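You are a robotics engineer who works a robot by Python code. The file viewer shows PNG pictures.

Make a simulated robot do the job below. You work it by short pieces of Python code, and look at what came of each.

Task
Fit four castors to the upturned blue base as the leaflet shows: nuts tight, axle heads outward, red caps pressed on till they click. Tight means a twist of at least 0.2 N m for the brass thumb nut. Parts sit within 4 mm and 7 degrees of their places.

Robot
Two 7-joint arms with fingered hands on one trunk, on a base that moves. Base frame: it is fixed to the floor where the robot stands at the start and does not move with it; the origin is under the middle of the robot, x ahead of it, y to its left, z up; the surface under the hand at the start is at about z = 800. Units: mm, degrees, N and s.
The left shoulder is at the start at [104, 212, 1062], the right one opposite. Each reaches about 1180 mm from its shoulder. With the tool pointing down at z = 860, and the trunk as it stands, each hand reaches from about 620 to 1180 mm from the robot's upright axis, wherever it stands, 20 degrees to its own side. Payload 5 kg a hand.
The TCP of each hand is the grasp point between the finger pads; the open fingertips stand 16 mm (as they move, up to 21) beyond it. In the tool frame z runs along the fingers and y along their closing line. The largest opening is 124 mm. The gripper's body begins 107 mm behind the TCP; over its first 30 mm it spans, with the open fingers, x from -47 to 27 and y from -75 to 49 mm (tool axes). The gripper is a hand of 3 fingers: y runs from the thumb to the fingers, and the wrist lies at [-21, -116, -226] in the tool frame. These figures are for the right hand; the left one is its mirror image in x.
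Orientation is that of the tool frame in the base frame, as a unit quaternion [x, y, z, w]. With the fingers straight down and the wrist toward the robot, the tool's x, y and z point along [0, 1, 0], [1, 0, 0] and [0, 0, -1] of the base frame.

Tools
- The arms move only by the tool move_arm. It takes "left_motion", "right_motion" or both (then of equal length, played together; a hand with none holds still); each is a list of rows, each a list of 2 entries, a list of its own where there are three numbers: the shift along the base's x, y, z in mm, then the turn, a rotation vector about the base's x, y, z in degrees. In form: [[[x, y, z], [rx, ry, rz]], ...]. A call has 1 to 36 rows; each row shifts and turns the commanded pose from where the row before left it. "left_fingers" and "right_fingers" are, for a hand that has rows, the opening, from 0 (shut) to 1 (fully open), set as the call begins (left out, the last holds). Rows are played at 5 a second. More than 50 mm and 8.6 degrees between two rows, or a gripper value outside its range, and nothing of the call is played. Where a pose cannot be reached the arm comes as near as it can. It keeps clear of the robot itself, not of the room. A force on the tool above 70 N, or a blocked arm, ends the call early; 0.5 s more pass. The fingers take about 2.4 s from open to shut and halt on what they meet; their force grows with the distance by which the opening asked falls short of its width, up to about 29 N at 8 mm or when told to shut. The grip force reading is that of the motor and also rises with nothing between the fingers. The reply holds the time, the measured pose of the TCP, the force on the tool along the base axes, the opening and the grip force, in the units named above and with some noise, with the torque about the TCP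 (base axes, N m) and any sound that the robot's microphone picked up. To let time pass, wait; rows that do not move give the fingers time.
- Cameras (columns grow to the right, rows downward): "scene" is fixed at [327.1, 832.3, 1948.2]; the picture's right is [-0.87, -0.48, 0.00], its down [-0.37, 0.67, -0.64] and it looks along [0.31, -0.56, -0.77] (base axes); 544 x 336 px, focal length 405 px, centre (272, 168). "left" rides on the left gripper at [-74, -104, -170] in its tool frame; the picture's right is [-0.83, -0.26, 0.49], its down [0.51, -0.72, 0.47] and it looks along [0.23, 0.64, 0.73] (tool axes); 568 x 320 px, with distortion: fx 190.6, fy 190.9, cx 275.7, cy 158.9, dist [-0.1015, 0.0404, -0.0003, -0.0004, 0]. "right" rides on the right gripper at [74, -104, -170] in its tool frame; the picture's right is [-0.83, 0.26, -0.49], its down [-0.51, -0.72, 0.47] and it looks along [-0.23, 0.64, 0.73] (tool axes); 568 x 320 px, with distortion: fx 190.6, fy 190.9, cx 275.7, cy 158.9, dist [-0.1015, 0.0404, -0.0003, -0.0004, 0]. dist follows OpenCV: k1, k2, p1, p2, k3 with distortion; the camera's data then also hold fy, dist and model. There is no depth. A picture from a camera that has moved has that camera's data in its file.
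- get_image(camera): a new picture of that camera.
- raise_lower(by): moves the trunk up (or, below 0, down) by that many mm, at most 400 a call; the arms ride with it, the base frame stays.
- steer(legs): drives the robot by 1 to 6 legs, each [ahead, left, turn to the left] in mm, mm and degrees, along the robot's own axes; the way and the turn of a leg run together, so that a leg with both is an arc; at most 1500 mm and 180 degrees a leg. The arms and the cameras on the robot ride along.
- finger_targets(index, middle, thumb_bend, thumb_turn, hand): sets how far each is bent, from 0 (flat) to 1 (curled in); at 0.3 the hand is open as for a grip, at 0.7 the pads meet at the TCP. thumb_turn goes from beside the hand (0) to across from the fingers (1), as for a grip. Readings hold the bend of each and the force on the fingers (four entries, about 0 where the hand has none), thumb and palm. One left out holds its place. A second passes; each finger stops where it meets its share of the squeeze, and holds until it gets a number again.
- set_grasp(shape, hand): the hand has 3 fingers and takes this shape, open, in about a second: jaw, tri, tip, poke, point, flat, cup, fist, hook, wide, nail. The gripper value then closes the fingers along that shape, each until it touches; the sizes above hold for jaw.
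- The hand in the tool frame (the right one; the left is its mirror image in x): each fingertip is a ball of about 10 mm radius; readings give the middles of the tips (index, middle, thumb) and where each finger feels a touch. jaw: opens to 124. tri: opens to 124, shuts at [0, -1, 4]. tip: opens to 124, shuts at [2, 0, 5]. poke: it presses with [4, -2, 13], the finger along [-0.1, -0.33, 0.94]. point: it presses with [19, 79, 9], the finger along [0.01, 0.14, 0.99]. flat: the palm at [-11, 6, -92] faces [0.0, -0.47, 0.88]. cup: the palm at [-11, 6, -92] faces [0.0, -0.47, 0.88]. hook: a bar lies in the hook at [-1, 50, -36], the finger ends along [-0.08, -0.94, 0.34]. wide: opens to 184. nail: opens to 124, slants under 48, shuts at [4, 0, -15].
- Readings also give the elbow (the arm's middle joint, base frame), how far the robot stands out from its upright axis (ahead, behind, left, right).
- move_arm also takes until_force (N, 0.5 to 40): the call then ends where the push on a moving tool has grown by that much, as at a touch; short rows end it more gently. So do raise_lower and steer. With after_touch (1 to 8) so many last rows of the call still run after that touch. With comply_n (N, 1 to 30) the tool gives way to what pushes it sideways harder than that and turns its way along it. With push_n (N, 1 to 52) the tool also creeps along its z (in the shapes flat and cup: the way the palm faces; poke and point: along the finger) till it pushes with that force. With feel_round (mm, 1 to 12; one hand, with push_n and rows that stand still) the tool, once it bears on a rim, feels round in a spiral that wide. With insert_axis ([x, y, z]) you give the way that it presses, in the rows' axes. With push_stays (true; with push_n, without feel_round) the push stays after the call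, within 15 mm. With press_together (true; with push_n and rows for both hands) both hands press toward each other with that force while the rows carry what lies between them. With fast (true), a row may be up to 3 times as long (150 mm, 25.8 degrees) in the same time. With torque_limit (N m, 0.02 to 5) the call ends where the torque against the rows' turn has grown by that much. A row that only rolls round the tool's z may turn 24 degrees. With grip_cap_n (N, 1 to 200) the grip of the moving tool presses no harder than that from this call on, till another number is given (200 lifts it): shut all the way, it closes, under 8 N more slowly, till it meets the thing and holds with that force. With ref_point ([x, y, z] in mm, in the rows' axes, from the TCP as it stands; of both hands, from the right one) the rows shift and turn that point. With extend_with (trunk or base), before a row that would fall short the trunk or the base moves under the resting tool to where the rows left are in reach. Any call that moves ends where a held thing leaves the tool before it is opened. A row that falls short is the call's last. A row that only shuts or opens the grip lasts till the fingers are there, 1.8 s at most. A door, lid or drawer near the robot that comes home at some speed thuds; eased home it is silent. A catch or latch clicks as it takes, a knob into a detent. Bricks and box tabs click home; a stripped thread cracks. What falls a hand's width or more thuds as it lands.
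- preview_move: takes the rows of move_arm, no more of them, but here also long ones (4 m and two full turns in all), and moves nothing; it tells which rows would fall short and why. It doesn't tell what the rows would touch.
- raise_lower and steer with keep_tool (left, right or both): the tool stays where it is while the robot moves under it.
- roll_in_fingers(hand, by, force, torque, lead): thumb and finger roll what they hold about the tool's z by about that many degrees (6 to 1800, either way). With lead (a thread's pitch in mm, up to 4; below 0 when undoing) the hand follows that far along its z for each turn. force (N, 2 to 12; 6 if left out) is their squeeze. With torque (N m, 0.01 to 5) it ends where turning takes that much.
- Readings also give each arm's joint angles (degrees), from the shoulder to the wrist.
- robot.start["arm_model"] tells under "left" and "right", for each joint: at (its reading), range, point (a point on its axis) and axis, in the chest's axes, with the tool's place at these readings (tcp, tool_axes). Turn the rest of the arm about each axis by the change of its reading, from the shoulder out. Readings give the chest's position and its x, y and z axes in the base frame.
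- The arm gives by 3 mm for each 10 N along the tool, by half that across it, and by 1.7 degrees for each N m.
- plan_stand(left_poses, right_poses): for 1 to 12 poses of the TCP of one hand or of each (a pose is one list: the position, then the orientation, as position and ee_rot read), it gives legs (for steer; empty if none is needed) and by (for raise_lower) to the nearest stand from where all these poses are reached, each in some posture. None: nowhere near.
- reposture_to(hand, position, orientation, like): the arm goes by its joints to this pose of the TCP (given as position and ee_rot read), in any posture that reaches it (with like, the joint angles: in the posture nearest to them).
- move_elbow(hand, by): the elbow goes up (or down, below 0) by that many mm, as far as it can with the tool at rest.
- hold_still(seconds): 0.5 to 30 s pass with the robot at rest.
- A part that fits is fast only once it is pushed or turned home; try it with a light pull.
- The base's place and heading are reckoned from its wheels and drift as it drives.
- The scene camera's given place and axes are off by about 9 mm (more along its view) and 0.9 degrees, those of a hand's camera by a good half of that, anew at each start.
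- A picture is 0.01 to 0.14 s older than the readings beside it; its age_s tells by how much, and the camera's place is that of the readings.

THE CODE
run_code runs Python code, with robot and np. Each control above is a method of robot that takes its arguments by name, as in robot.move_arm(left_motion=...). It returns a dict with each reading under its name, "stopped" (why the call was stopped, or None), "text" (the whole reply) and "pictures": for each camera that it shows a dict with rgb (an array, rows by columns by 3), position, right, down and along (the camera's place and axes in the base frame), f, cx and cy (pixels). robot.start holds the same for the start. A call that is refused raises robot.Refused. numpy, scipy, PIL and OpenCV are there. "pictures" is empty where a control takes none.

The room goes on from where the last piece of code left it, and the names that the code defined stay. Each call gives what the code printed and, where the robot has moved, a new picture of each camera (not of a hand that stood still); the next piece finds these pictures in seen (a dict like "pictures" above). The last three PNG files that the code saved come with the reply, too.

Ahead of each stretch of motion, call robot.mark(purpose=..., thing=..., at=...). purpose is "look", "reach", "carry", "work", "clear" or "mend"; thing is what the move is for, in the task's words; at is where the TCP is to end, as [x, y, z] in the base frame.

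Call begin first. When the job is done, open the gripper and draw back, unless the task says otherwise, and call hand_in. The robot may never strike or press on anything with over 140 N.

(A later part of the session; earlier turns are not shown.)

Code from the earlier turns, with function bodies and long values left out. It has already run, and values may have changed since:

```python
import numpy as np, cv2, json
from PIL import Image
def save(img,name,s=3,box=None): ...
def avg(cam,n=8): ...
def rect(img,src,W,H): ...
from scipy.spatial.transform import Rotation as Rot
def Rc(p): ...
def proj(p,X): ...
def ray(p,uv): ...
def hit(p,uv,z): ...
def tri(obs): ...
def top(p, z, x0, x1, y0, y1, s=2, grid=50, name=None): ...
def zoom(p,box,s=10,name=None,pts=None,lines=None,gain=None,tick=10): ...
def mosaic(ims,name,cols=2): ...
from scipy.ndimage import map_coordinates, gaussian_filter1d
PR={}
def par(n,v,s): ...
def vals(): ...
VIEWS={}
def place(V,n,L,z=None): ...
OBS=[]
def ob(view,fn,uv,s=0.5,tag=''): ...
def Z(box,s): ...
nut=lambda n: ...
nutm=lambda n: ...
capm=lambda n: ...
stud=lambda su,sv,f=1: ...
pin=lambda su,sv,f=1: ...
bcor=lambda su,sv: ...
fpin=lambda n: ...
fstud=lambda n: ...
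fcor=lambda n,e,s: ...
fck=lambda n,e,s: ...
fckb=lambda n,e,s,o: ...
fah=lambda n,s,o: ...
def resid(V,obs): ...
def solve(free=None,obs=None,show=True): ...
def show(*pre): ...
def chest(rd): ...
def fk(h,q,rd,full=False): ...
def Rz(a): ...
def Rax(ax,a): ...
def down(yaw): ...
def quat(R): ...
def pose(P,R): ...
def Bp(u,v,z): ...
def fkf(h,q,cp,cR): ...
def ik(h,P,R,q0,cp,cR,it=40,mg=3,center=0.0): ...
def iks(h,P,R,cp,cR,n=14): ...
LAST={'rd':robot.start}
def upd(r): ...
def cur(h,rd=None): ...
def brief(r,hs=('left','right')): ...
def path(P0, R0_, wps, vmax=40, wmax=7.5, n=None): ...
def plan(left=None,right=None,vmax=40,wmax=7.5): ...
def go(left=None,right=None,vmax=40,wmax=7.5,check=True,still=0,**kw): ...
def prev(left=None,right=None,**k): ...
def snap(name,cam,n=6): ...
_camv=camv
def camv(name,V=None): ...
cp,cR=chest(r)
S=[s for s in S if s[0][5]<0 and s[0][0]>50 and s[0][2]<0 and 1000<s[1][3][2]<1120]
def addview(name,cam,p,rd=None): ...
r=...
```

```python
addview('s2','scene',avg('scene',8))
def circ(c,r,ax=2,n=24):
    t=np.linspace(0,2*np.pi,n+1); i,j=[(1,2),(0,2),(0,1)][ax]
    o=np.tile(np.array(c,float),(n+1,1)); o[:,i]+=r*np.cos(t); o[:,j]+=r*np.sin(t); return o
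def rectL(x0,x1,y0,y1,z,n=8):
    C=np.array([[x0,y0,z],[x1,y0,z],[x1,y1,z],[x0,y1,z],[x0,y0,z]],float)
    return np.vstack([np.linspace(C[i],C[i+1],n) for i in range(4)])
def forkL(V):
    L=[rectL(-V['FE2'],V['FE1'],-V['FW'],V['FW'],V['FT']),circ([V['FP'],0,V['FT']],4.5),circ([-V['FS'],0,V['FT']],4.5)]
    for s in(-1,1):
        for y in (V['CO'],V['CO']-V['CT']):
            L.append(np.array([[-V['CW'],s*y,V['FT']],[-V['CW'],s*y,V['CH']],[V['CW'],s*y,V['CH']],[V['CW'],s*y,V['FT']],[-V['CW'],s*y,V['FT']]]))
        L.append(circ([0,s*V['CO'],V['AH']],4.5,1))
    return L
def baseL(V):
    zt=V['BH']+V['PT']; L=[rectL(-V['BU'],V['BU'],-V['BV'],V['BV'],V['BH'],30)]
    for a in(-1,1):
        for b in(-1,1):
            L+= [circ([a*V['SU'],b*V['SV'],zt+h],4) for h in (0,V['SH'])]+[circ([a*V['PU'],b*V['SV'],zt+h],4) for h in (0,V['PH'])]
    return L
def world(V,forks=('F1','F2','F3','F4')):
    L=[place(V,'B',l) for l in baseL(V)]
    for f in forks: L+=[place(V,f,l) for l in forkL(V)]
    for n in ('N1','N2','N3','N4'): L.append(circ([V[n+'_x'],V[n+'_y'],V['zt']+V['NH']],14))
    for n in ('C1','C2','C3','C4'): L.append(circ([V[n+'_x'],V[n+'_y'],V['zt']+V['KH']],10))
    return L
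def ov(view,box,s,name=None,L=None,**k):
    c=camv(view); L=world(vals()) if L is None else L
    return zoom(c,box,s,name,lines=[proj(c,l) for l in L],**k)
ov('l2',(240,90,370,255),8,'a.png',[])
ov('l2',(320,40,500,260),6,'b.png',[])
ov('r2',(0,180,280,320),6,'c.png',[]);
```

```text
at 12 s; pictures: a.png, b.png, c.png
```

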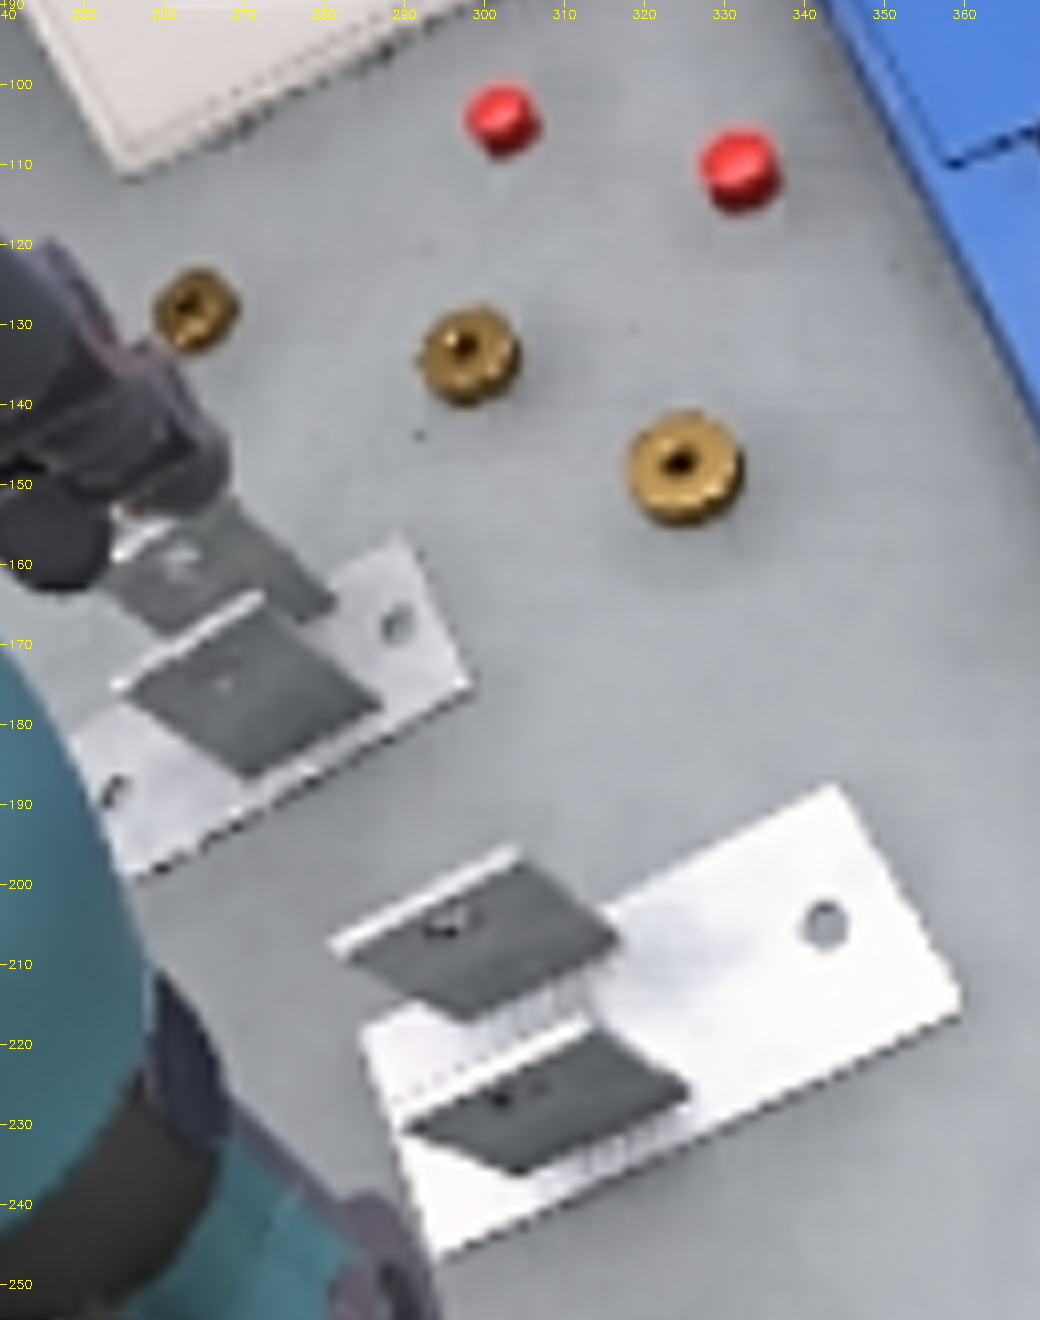

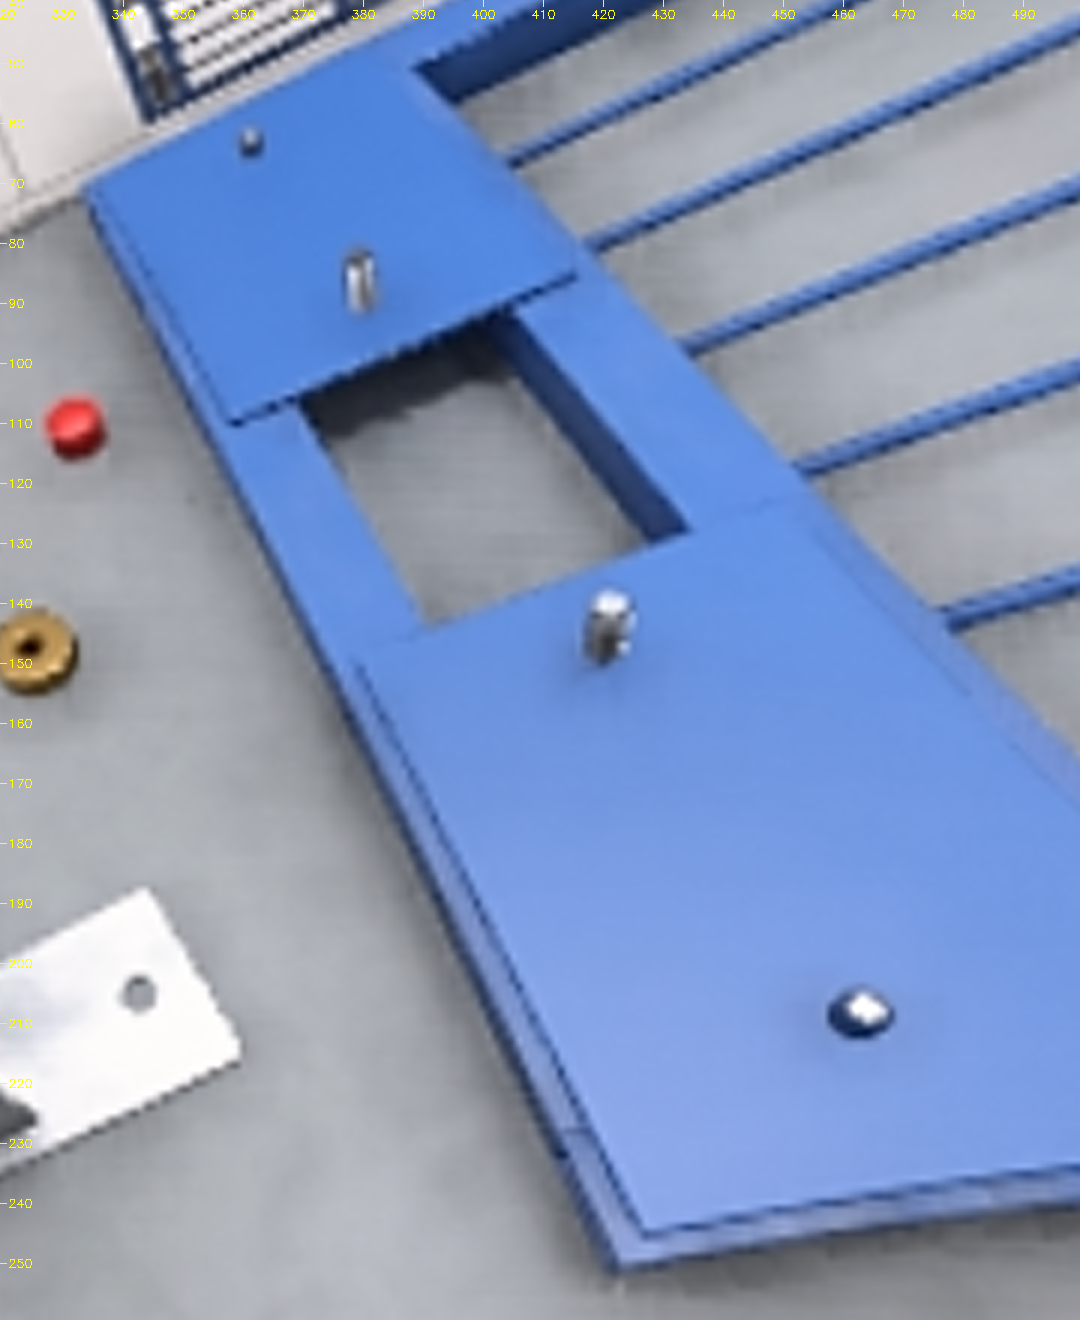

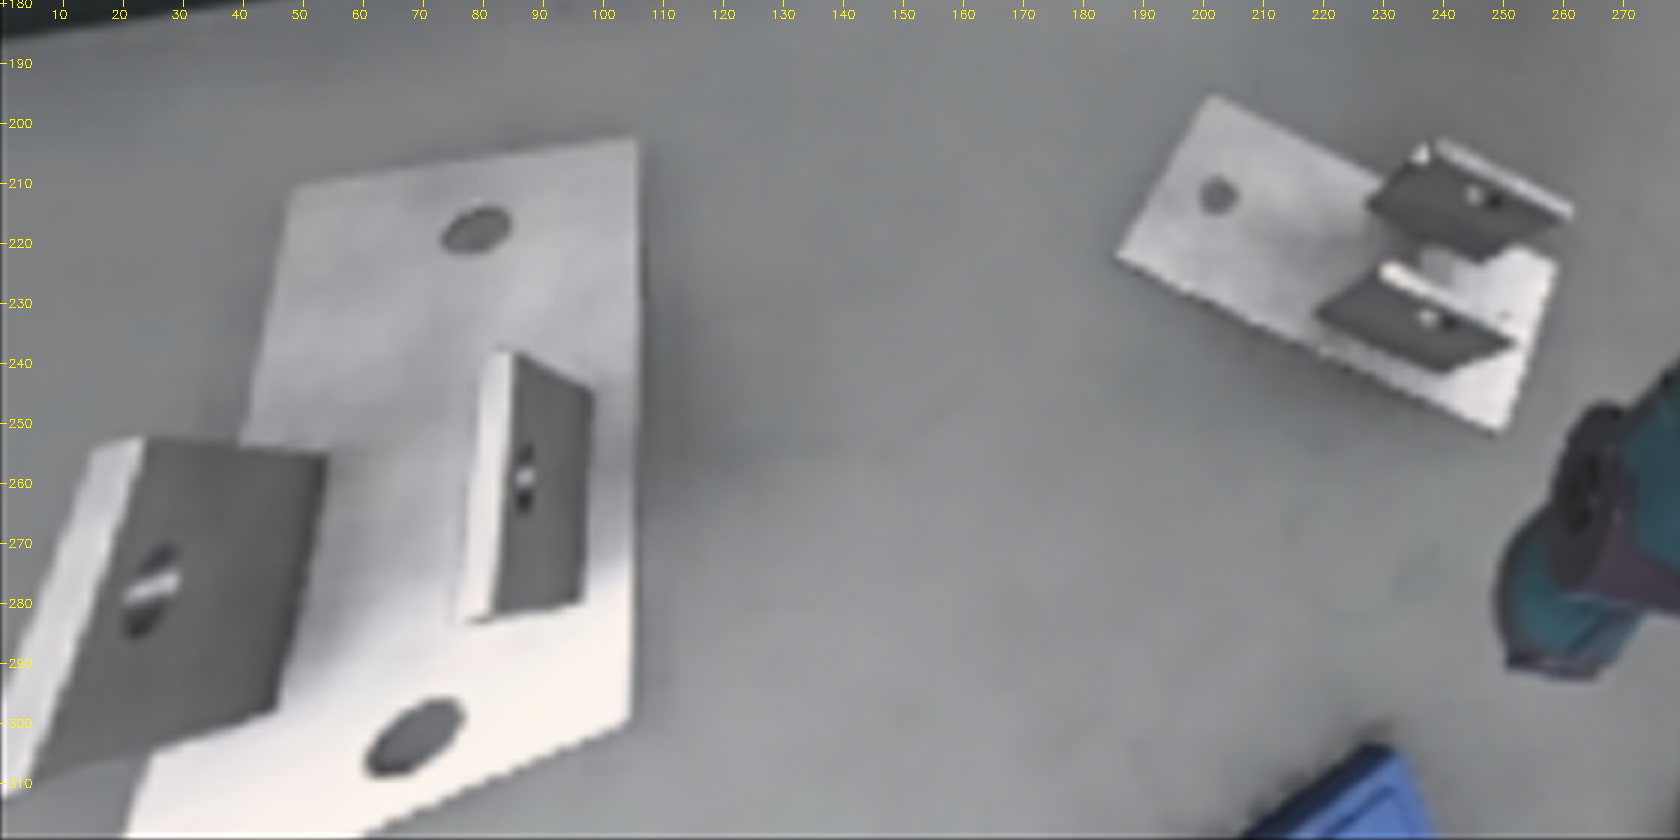

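```python
for k,v,s in [('PLU0',48,8),('PLU1',186,5),('PLV0',163,8),('PLV1',266,5),('BSP',50,3),('BZ',4,4),('IU',162,8),('IV',160,8)]: par(k,v,s)
plc=lambda su,sv,a,b:(lambda V:place(V,'B',[su*V['PLU%d'%a],sv*V['PLV%d'%b],V['BH']+V['PT']]))
def obs(view,box,s,L,sig=0.35):
    z=Z(box,s)
    for fn,xy,t in L: ob(view,fn,z(*xy),sig,t)
obs('l2',(240,90),8,[(fstud('F1'),(826,924),'F1s'),(fcor('F1',-1,-1),(835,783),'F1c'),(fcor('F1',-1,1),(966,1012),'F1c'),(fcor('F1',1,-1),(358,1027),'F1c'),
 (fck('F1',-1,-1),(516,850),'F1k'),(fck('F1',1,-1),(333,947),'F1k'),(fck('F1',-1,1),(589,1020),'F1k'),(fck('F1',1,1),(398,1124),'F1k'),
 (fckb('F1',-1,1,1),(694,1096),'F1b'),(fckb('F1',1,1,1),(521,1178),'F1b'),(fckb('F1',-1,-1,0),(623,941),'F1b'),(fckb('F1',1,-1,0),(467,1023),'F1b'),
 (fpin('F2'),(398,624),'F2p'),(fcor('F2',1,1),(402,535),'F2c'),(fcor('F2',1,-1),(476,685),'F2c'),(fck('F2',1,-1),(262,597),'F2k'),(fck('F2',-1,-1),(113,687),'F2k'),(fckb('F2',1,-1,1),(385,707),'F2b'),(fckb('F2',-1,-1,1),(245,783),'F2b'),(fckb('F2',1,1,0),(338,605),'F2b'),
 (nutm('N1'),(686,469),'N1'),(nut('N1'),(680,462),'N1'),(nutm('N2'),(470,355),'N2'),(nutm('N3'),(197,311),'N3'),(capm('C1'),(741,171),'C1'),(capm('C2'),(503,121),'C2')])
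obs('l2',(320,40),6,[(bcor(1,1),(84,190),'bc'),(bcor(-1,1),(620,1267),'bc'),(plc(-1,1,1,1),(643,1233),'pl'),(plc(1,1,0,1),(232,421),'pl'),(plc(1,1,0,0),(577,270),'pl'),
 (pin(1,1,.5),(251,142),'pin'),(stud(1,1,.5),(361,281),'stud'),(stud(-1,1,1),(612,603),'stud'),(stud(-1,1,0),(603,649),'stud'),(pin(-1,1,1),(866,1005),'pin'),(pin(-1,1,0),(858,1017),'pin')])
obs('r2',(0,180),6,[(fstud('F3'),(477,231),'F3s'),(fpin('F3'),(415,738),'F3p'),(fcor('F3',-1,-1),(290,186),'F3c'),(fcor('F3',-1,1),(637,137),'F3c'),(fcor('F3',1,1),(631,720),'F3c'),(fck('F3',-1,1),(502,350),'F3k'),(fck('F3',1,1),(473,621),'F3k'),(fckb('F3',-1,1,1),(596,391),'F3b'),(fckb('F3',1,1,1),(584,603),'F3b'),
 (fck('F3',-1,-1),(118,442),'F3k'),(fckb('F3',-1,-1,0),(330,456),'F3b'),(fckb('F3',1,-1,0),(277,709),'F3b'),(fah('F3',-1,0),(152,591),'F3h'),(fah('F3',1,1),(526,481),'F3h'),
 (fstud('F4'),(1218,196),'F4s'),(fcor('F4',-1,1),(1213,93),'F4c'),(fcor('F4',-1,-1),(1114,256),'F4c'),(fcor('F4',1,-1),(1503,434),'F4c'),(fcor('F4',1,1),(1558,263),'F4c'),(fck('F4',-1,1),(1435,143),'F4k'),(fck('F4',1,1),(1574,212),'F4k'),(fck('F4',-1,-1),(1383,268),'F4k'),(fck('F4',1,-1),(1521,336),'F4k'),
 (fckb('F4',-1,-1,1),(1314,314),'F4b'),(fckb('F4',1,-1,1),(1441,376),'F4b'),(fckb('F4',-1,1,0),(1364,204),'F4b'),(fckb('F4',1,1,0),(1484,265),'F4b'),(bcor(1,-1),(1397,752),'bc')],0.4)
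solve(); show()
def blue(img):
    i=img.astype(float); return (i[...,2]-i[...,0])/(i[...,2]+i[...,0]+20)
def samp(F,uv): return map_coordinates(F,[uv[...,1],uv[...,0]],order=1,mode='nearest')
def inimg(c,uv,m=6):
    H,W=c['rgb'].shape[:2]; return (uv[:,0]>m)&(uv[:,0]<W-m)&(uv[:,1]>m)&(uv[:,1]<H-m)
def autobase(view,sig=0.5,hw=4):
    V=vals(); c=camv(view); img=c['rgb'].astype(float); Bf=blue(img); lum=img.mean(2); D=img[...,2]-img[...,0]
    t=np.linspace(-hw,hw,8*hw+1); n_add=0
    OBS[:]=[o for o in OBS if not(o[0]==view and o[5] in('bar','edge'))]
    # bars
    K,Vs=np.meshgrid(np.arange(6)-2.5,np.linspace(-130,130,9)); K=K.ravel(); Vs=Vs.ravel()
    def mk(K,Vs,d=0): return lambda V:place(V,'B',np.stack([K*V['BSP'],Vs+d,0*K+V['BZ']],1))
    uv=proj(c,mk(K,Vs)(V)); tg=proj(c,mk(K,Vs,2)(V))-uv; tg/=np.linalg.norm(tg,axis=1)[:,None]+1e-9; nm=tg[:,::-1]*[1,-1]
    ok=inimg(c,uv,8); meas=uv.copy()
    for i in np.where(ok)[0]:
        w=hw/4+0.5; tt=np.linspace(-hw-2,hw+2,49)
        G=uv[i]+tt[None,:,None]*nm[i]+np.linspace(-3,3,7)[:,None,None]*tg[i]
        b=samp(Bf,G).mean(0); l=samp(lum,G).mean(0); d=samp(D,G).mean(0)
        if max(b[0],b[-1])>0.13 or b.max()<0.15 or min(l[0],l[-1])<90 or abs(l[0]-l[-1])>25: ok[i]=False; continue
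        d=d-np.linspace(d[0],d[-1],len(d)); d=np.clip(d-0.25*d.max(),0,None); meas[i]=uv[i]+nm[i]*(d*tt).sum()/d.sum()
    if ok.sum(): OBS.append([view,mk(K[ok],Vs[ok]),meas[ok],nm[ok],sig,'bar']); n_add+=ok.sum()
    # outer silhouette edges against the table
    loc=Rz(-V['B_a'])@(c['position']-np.array([V['B_x'],V['B_y'],V['zt']]))
    for ax,sg in ((0,1),(0,-1),(1,1),(1,-1)):
        lim=V['BU'] if ax==0 else V['BV']
        if sg*loc[ax]>lim-60: continue
        S=np.linspace(-140,140,9) if ax==0 else np.linspace(-160,160,10)
        def mk2(S,d=0,o=0,ax=ax,sg=sg):
            if ax==0: return lambda V:place(V,'B',np.stack([0*S+sg*(V['BU']+o),S+d,0*S+V['BH']],1))
            return lambda V:place(V,'B',np.stack([S+d,0*S+sg*(V['BV']+o),0*S+V['BH']],1))
        if ax==1: S=np.linspace(-30,30,3)
        uv=proj(c,mk2(S)(V)); tg=proj(c,mk2(S,2)(V))-uv; tg/=np.linalg.norm(tg,axis=1)[:,None]+1e-9; nm=tg[:,::-1]*[1,-1]
        nm*=np.sign(((proj(c,mk2(S,0,2)(V))-uv)*nm).sum(1))[:,None]
        ok=inimg(c,uv,8); meas=uv.copy()
        for i in np.where(ok)[0]:
            G=uv[i]+t[None,:,None]*nm[i]+np.linspace(-3,3,7)[:,None,None]*tg[i]
            d=samp(D,G).mean(0); l=samp(lum,G).mean(0)
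            if d[0]<70 or d[-1]>35 or l[-1]<90: ok[i]=False; continue
            f=np.clip((d-d[-1])/(d[0]-d[-1]),0,1); meas[i]=uv[i]+nm[i]*(-hw+np.trapezoid(f,t))
        if ok.sum(): OBS.append([view,mk2(S[ok]),meas[ok],nm[ok],sig,'edge']); n_add+=ok.sum()
    return n_add
for rep in range(2):
    print([autobase(v) for v in ('l0','r0','l1','r1','l2','s2')]); solve(show=rep)
show()
ov('l1',(230,0,568,320),4,'a.png'); ov('r1',(0,0,320,320),4,'b.png'); ov('s2',(130,60,370,300),5,'c.png');
```

```text
cost 87.6 n 316
big l0 F1c [-0.74 -3.62]
big l2 F1k [-0.93 -0.55]
scene_t0=7.02±5.61; scene_r0=0.54±0.15; scene_t1=3.26±4.64; scene_r1=-0.45±0.19; scene_t2=0.17±5.38; scene_r2=0.12±0.19; left_t0=0.17±2.69; left_r0=0.63±0.15; left_t1=1.88±2.76; left_r1=-0.50±0.16; left_t2=2.26±2.71; left_r2=-0.09±0.14; right_t0=-0.11±2.29; right_r0=0.07±0.13; right_t1=-4.58±2.10; right_r1=-0.12±0.16; right_t2=0.90±2.32; right_r2=-0.05±0.19; zt=810.08±3.06; B_x=769.67±2.08; B_y=16.88±2.00; B_a=-9.10±0.17; F1_x=718.13±2.97; F1_y=431.00±2.94; F1_a=92.07±0.25; F2_x=832.88±3.15; F2_y=466.58±3.05; F2_a=-87.58±0.40; F3_x=1066.03±2.12; F3_y=-160.91±2.02; F3_a=161.03±0.23; F4_x=1001.09±1.75; F4_y=-346.13±1.82; F4_a=212.71±0.32; BU=189.60±0.62; BV=268.78±0.89; BH=20.52±1.25; PT=5.07±0.84; SU=67.00±0.33; SV=213.95±0.76; PU=156.77±0.54; SH=19.82±0.92; PH=8.20±1.08; FT=1.36±1.01; FW=25.72±0.17; FP=32.06±0.33; FS=57.73±0.37; FE1=42.74±0.30; FE2=73.50±0.35; CW=19.72±0.12; CH=59.97±1.07; CO=18.64±0.18; CT=3.16±0.29; AH=47.29±1.19; NH=10.93±1.43; KH=8.73±2.63; N1_x=830.19±2.91; N1_y=354.58±2.76; N2_x=897.34±3.11; N2_y=389.15±2.91; N3_x=973.66±3.54; N3_y=459.95±3.19; N4_x=1047.86±2.64; N4_y=-33.89±2.40; C1_x=907.61±2.97; C1_y=304.21±2.70; C2_x=975.22±3.24; C2_y=350.63±2.86; C3_x=927.14±3.82; C3_y=495.59±3.54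; C4_x=712.45±3.58; C4_y=534.32±3.54; od_x=-0.59±1.10; od_y=1.02±1.50; od_a=-0.06±0.09; PLU0=45.27±0.79; PLU1=185.22±0.69; PLV0=164.17±0.91; PLV1=263.37±0.92; BSP=50.00±3.00; BZ=4.00±4.00; IU=162.00±8.00; IV=160.00±8.00
[np.int64(53), np.int64(56), np.int64(28), np.int64(50), np.int64(19), np.int64(59)]
[np.int64(54), np.int64(56), np.int64(28), np.int64(50), np.int64(19), np.int64(58)]
cost 95.2 n 581
big l0 F1c [-0.74 -3.62]
big l2 F1k [-0.98 -0.54]
scene_t0=8.11±5.29; scene_r0=0.59±0.14; scene_t1=2.06±4.33; scene_r1=-0.41±0.17; scene_t2=-0.50±4.87; scene_r2=0.07±0.17; left_t0=0.93±2.54; left_r0=0.65±0.12; left_t1=1.48±2.59; left_r1=-0.46±0.14; left_t2=2.48±2.68; left_r2=-0.14±0.13; right_t0=-0.37±1.96; right_r0=0.12±0.11; right_t1=-5.52±2.03; right_r1=-0.20±0.14; right_t2=0.99±2.20; right_r2=0.09±0.14; zt=809.19±2.99; B_x=769.71±2.02; B_y=16.39±1.73; B_a=-9.14±0.16; F1_x=718.48±2.91; F1_y=430.67±2.68; F1_a=92.05±0.25; F2_x=833.41±3.06; F2_y=466.31±2.76; F2_a=-87.58±0.39; F3_x=1066.17±1.92; F3_y=-161.26±1.56; F3_a=161.05±0.21; F4_x=1001.26±1.57; F4_y=-346.95±1.32; F4_a=212.79±0.30; BU=189.82±0.55; BV=268.88±0.78; BH=22.09±1.08; PT=3.99±0.66; SU=67.01±0.32; SV=213.93±0.67; PU=156.82±0.50; SH=19.79±0.92; PH=8.14±1.08; FT=1.56±0.98; FW=25.76±0.17; FP=32.13±0.33; FS=57.78±0.36; FE1=42.87±0.29; FE2=73.61±0.33; CW=19.75±0.12; CH=60.37±1.02; CO=18.67±0.18; CT=3.18±0.29; AH=47.76±1.15; NH=11.25±1.41; KH=9.02±2.60; N1_x=830.62±2.85; N1_y=354.13±2.50; N2_x=897.91±3.03; N2_y=388.75±2.63; N3_x=974.45±3.42; N3_y=459.64±2.87; N4_x=1047.88±2.51; N4_y=-34.27±2.02; C1_x=908.17±2.91; C1_y=303.71±2.43; C2_x=975.91±3.16; C2_y=350.18±2.57; C3_x=927.86±3.74; C3_y=495.30±3.25; C4_x=712.80±3.53; C4_y=534.18±3.29; od_x=-0.66±0.70; od_y=0.89±1.22; od_a=-0.06±0.07; PLU0=45.16±0.78; PLU1=185.30±0.64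; PLV0=164.28±0.85; PLV1=263.34±0.83; BSP=49.99±0.15; BZ=1.06±1.13; IU=162.00±8.00; IV=160.00±8.00
at 12 s; pictures: a.png, b.png, c.png
```

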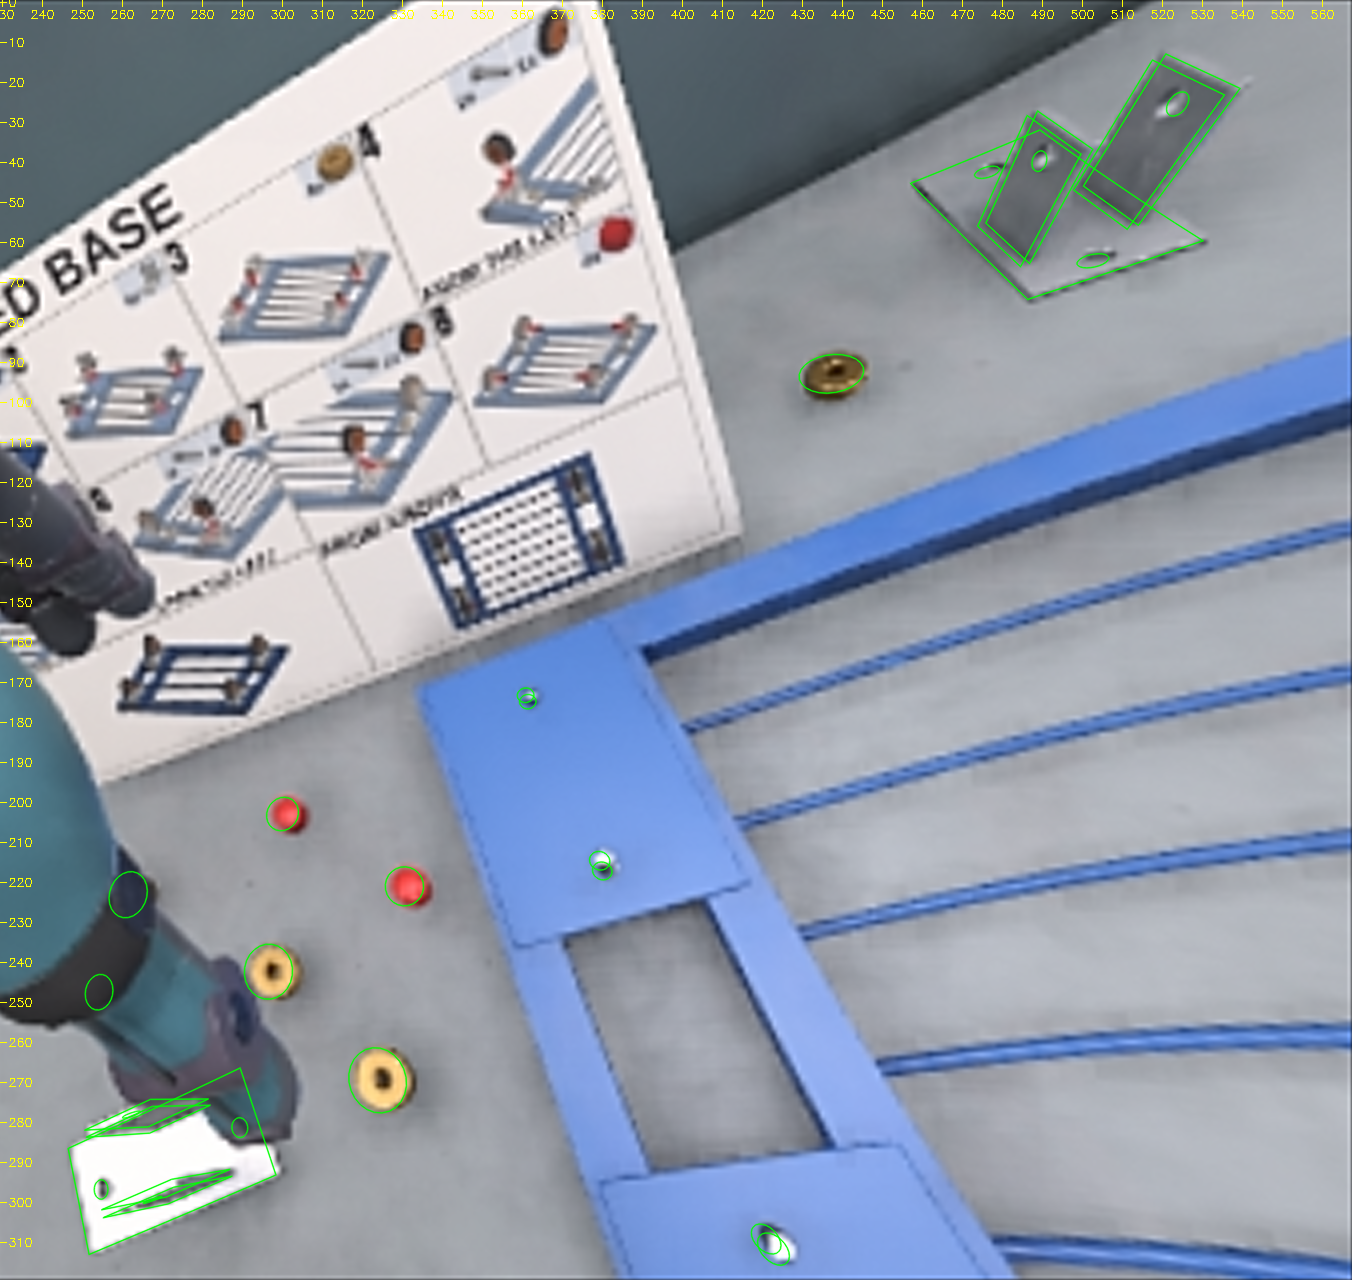

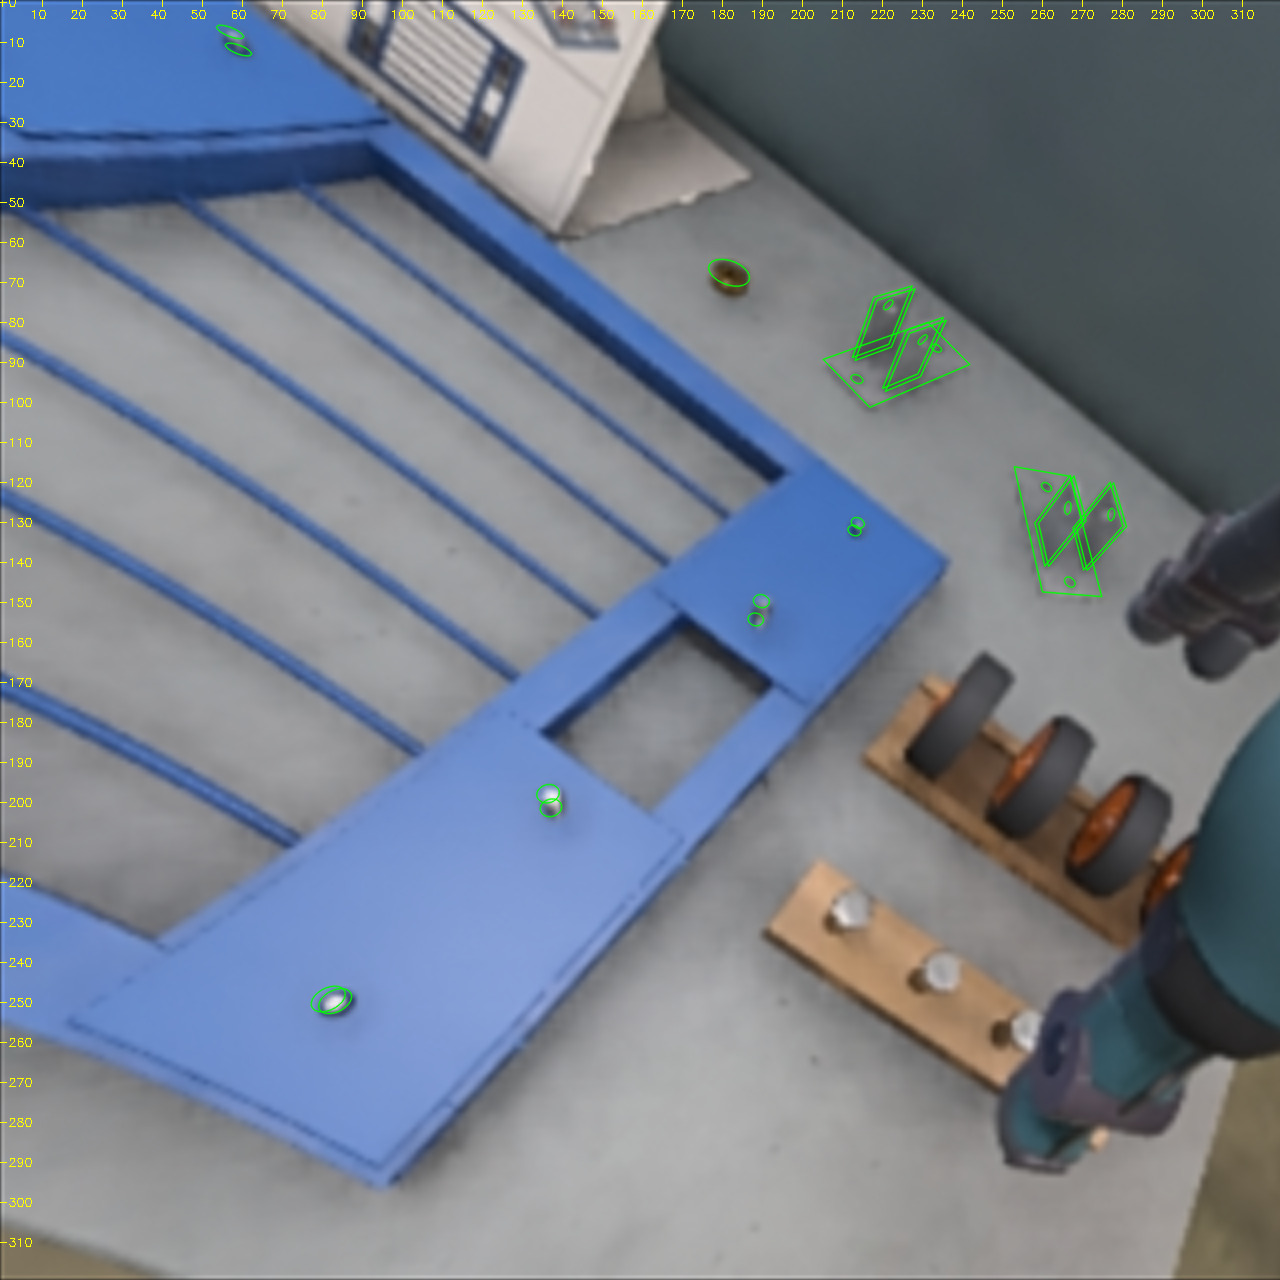

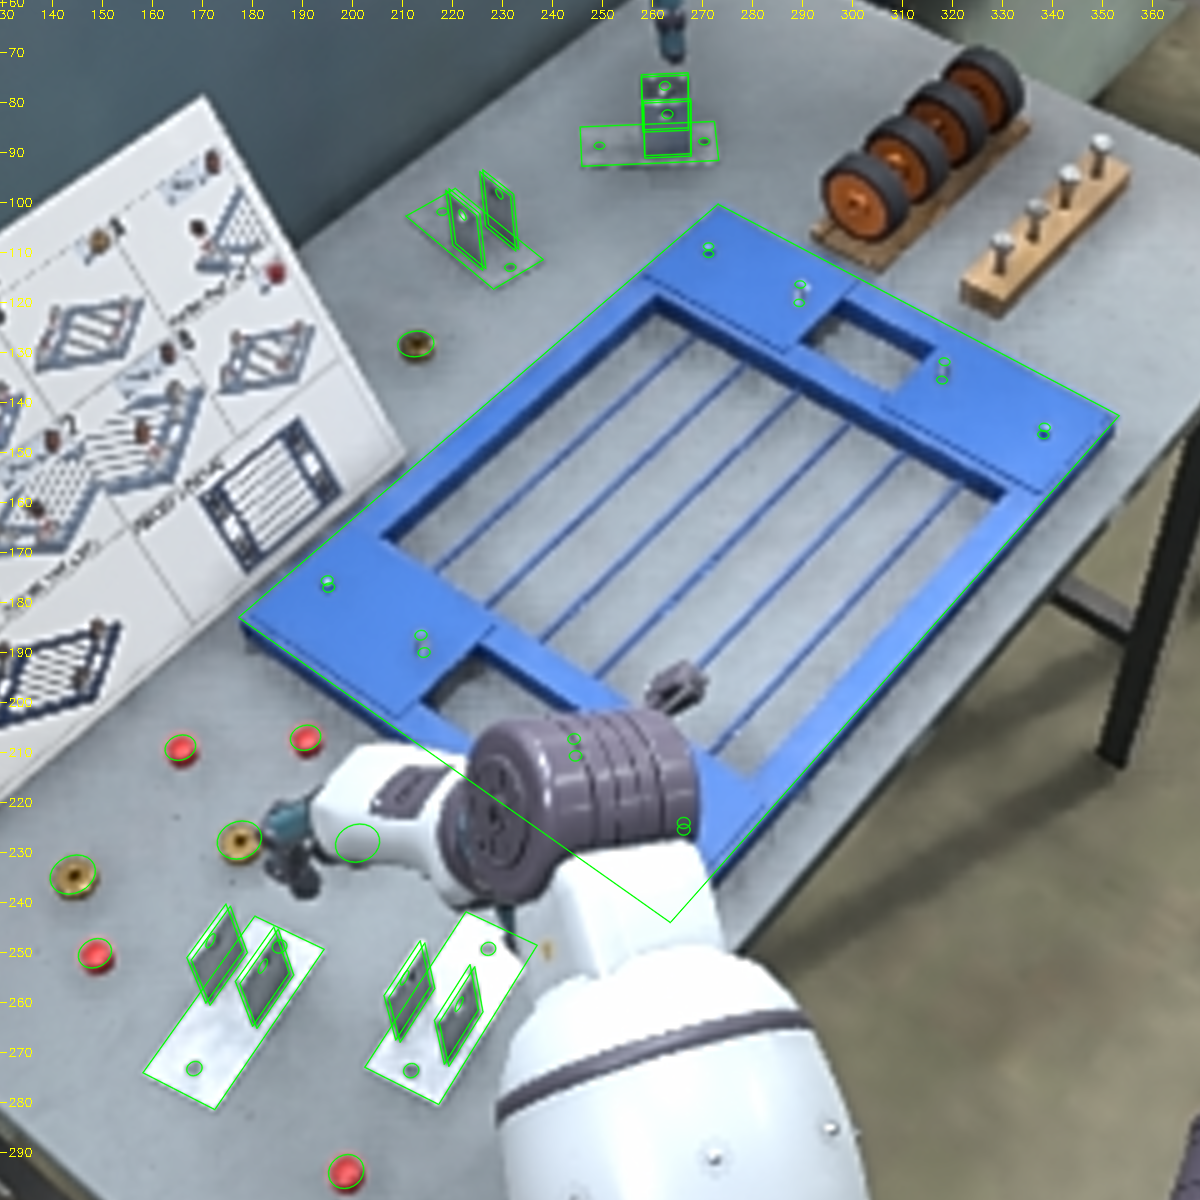

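```python
OBS[:]=[o for o in OBS if not (o[0]=='l0' and o[5]=='F1c' and abs(o[2][0,1]-302)<1.5)]
MT={'right':np.array([73.7,-103.5,-170.]),'left':np.array([-73.7,-103.5,-170.])}
_m=np.array([[-0.830,0.2622,-0.4922],[-0.5076,-0.721,0.4718],[-0.231,0.6414,0.7316]]); u_,s_,vt_=np.linalg.svd(_m); _m=u_@vt_
MR={'right':_m,'left':np.diag([-1,1,1.])@_m@np.diag([-1,1,1.])}
def toolpose(view,V=None):
    # pose of the TCP at a view, with that view's own noise taken out
    V=V or vals(); w=VIEWS[view]; h=w['cam']; p=w['p']; R=Rc(p)
    t=np.array([V[f'v{view}_t{i}'] for i in range(3)]); r=np.array([V[f'v{view}_r{i}'] for i in range(3)])
    R2=Rot.from_rotvec(np.radians(r)).as_matrix()@R; Rt=R2.T@MR[h]
    return p['position']+R.T@t-Rt@MT[h],Rt
def tipcircles(view):
    w=VIEWS[view]; P,R=toolpose(view); c=camv(view); L=[]
    for t in (w['rd'] or robot.start)[w['cam']+'_fingertips']:
        X=P+R@np.array(t); d=X-c['position']; d/=np.linalg.norm(d); a=np.cross(d,[0,0,1.]); a/=np.linalg.norm(a); b=np.cross(d,a)
        th=np.linspace(0,2*np.pi,30)[:,None]; L.append(X+10*(np.cos(th)*a+np.sin(th)*b))
    return L
V=vals()
def forkgrasp(n,h,flip):
    R=down(V[n+'_a']+flip); P=np.array([V[n+'_x'],V[n+'_y'],V['zt']+43])-R[:,0]*(2 if h=='left' else -2)
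    return P,R
gl=forkgrasp('F1','left',-90); gr=forkgrasp('F4','right',-270)
print(gl,gr)
robot.mark(purpose='reach',thing='castor fork',at=gl[0].tolist())
r=go(left=[(gl[0]+[0,0,45],gl[1]),gl],right=[(gr[0]+[0,0,45],gr[1]),gr],vmax=18,left_fingers=0.52,right_fingers=0.52)
snap('l3','left'); snap('r3','right')
a=ov('l3',(200,120,380,280),6,None,world(V)+tipcircles('l3')); b=ov('r3',(180,120,360,280),6,None,world(V)+tipcircles('r3'))
Image.fromarray(a).save('a.png'); Image.fromarray(b).save('b.png')
```

```text
(array([718.55, 428.67, 852.19]), array([[-0.04,  1.  ,  0.  ],
       [ 1.  ,  0.04,  0.  ],
       [ 0.  ,  0.  , -1.  ]])) (array([1002.95, -345.87,  852.19]), array([[ 0.84,  0.54,  0.  ],
       [ 0.54, -0.84,  0.  ],
       [ 0.  ,  0.  , -1.  ]]))
t 13.9 stopped: None
  left P [719.1, 428.3, 852.5] F [0.2, -0.7, 0.3] M [0.0, -0.01, 0.03] w 64.5 grip 0.0 ff [0.1, 0.0, 0.1, 0.0, 0.0, 0.0] 
     q [85.2, 85.9, -44.2, 129.8, 63.1, -68.8, 48.8] elb [253.8, 719.1, 1040.9] tips [[-7.9, 42.1, 5.9], [15.3, 41.0, 4.7], [0.2, -43.3, 2.8]]
  right P [1003.8, -345.5, 853.5] F [-1.5, 0.1, -0.6] M [-0.02, 0.0, -0.02] w 64.6 grip 0.2 ff [0.0, 0.1, 0.1, 0.0, 0.0, 0.0] 
     q [122.9, 45.9, -81.3, 84.0, 49.1, -96.8, 90.8] elb [549.9, -500.6, 1039.4] tips [[8.3, 41.7, 4.4], [-14.7, 41.9, 4.9], [-0.1, -42.9, 3.2]]
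  >> left joints allow a turn about the tool's z of: [220.0, -60.0]
  >> right joints allow a turn about the tool's z of: [100.0, -170.0]
at 14 s; pictures: scene, right, left, a.png, b.png
```

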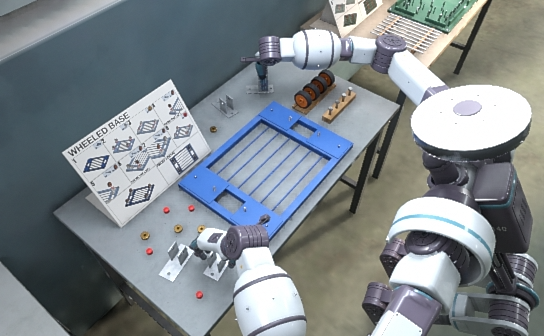

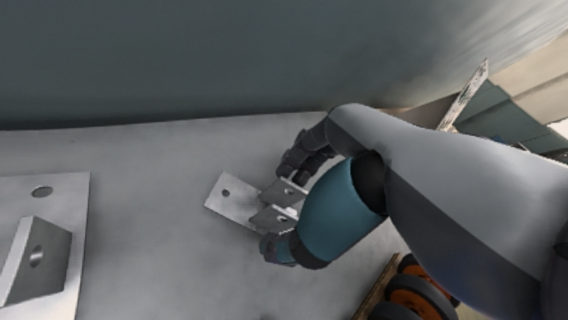

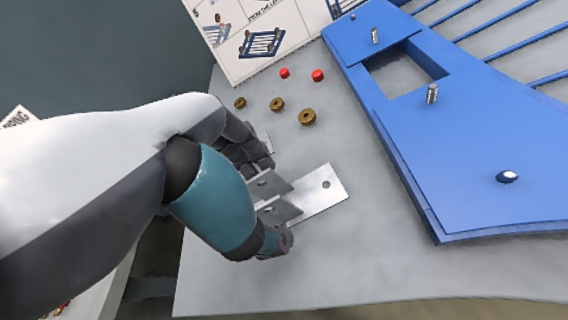

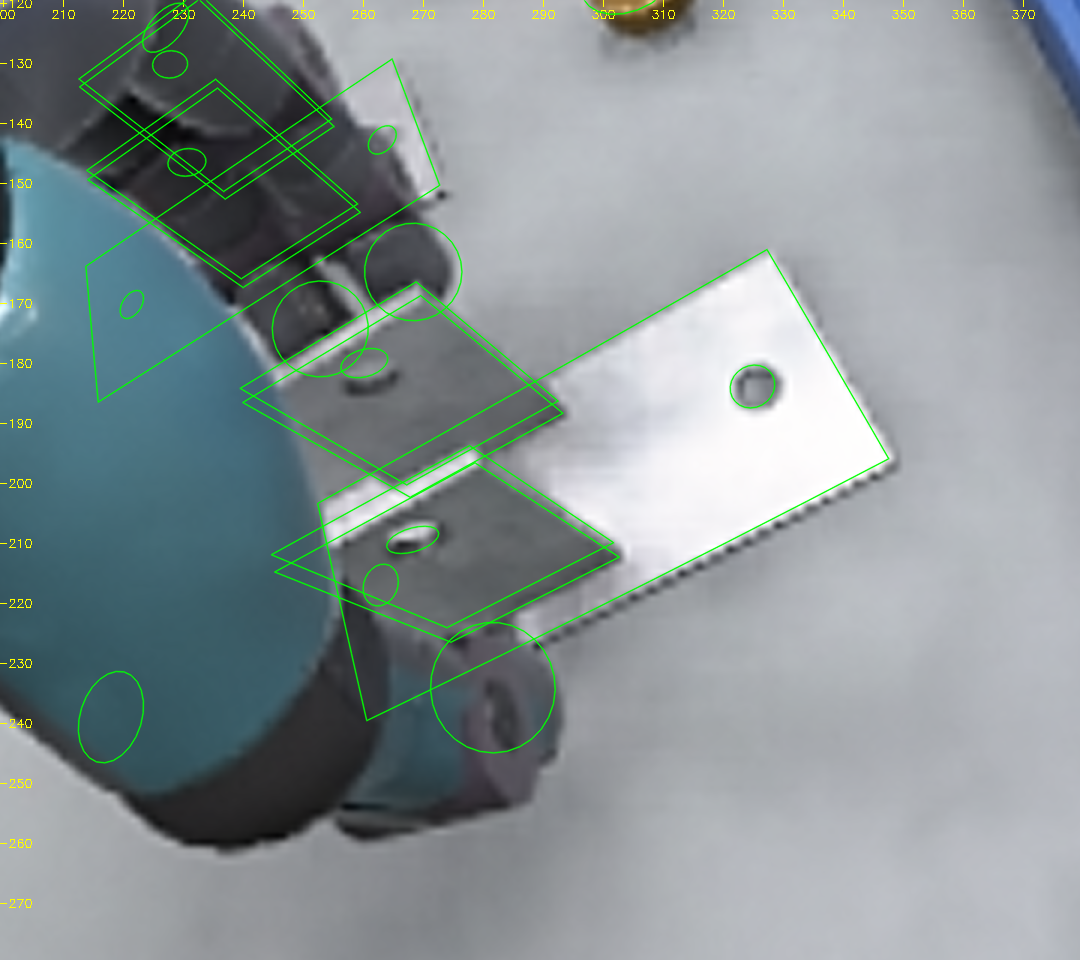

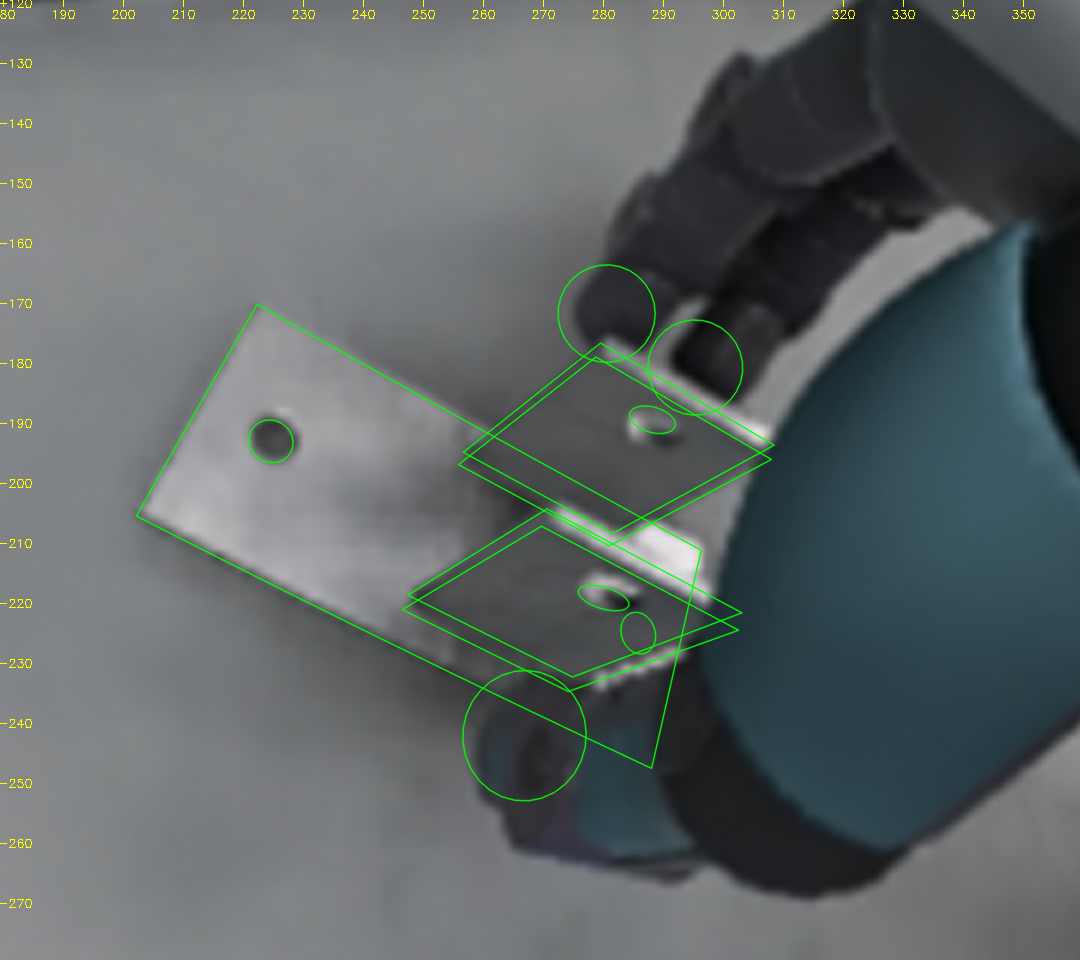

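```python
ZR=[[0,0,0],[0,0,0]]
r=upd(robot.move_arm(left_motion=[ZR],right_motion=[ZR],left_fingers=0.0,right_fingers=0.0)); brief(r)
snap('l4','left'); snap('r4','right')
ov('l4',(230,140,370,260),9,'a.png',[]); ov('r4',(185,150,325,270),9,'b.png',[]); ov('l3',(220,0,540,260),5,'c.png',[]);
```

```text
t 16.6 stopped: None
  left P [718.9, 428.4, 853.0] F [-0.5, 0.1, 1.3] M [0.0, 0.1, 0.05] w 35.3 grip 27.8 ff [12.9, 4.2, 0.0, 0.0, 16.4, 0.0] 
     q [85.3, 85.9, -44.2, 129.8, 63.2, -68.9, 48.8] elb [253.8, 719.1, 1040.9] tips [[-8.1, 29.5, 4.4], [14.5, 30.3, 4.5], [-0.3, -21.3, 2.6]]
  right P [1003.6, -344.0, 853.6] F [-0.5, 0.3, 0.5] M [0.08, 0.09, -0.05] w 33.6 grip 20.6 ff [11.4, 5.4, 0.1, 0.0, 17.1, 0.1] 
     q [123.0, 45.9, -81.2, 83.9, 49.3, -96.8, 90.8] elb [549.9, -500.6, 1039.4] tips [[9.2, 26.8, 5.2], [-14.5, 27.2, 4.8], [-0.3, -25.4, 3.5]]
  >> left joints allow a turn about the tool's z of: [220.0, -60.0]
  >> right joints allow a turn about the tool's z of: [100.0, -170.0]
at 17 s; pictures: scene, right, left, a.png, b.png, c.png
```

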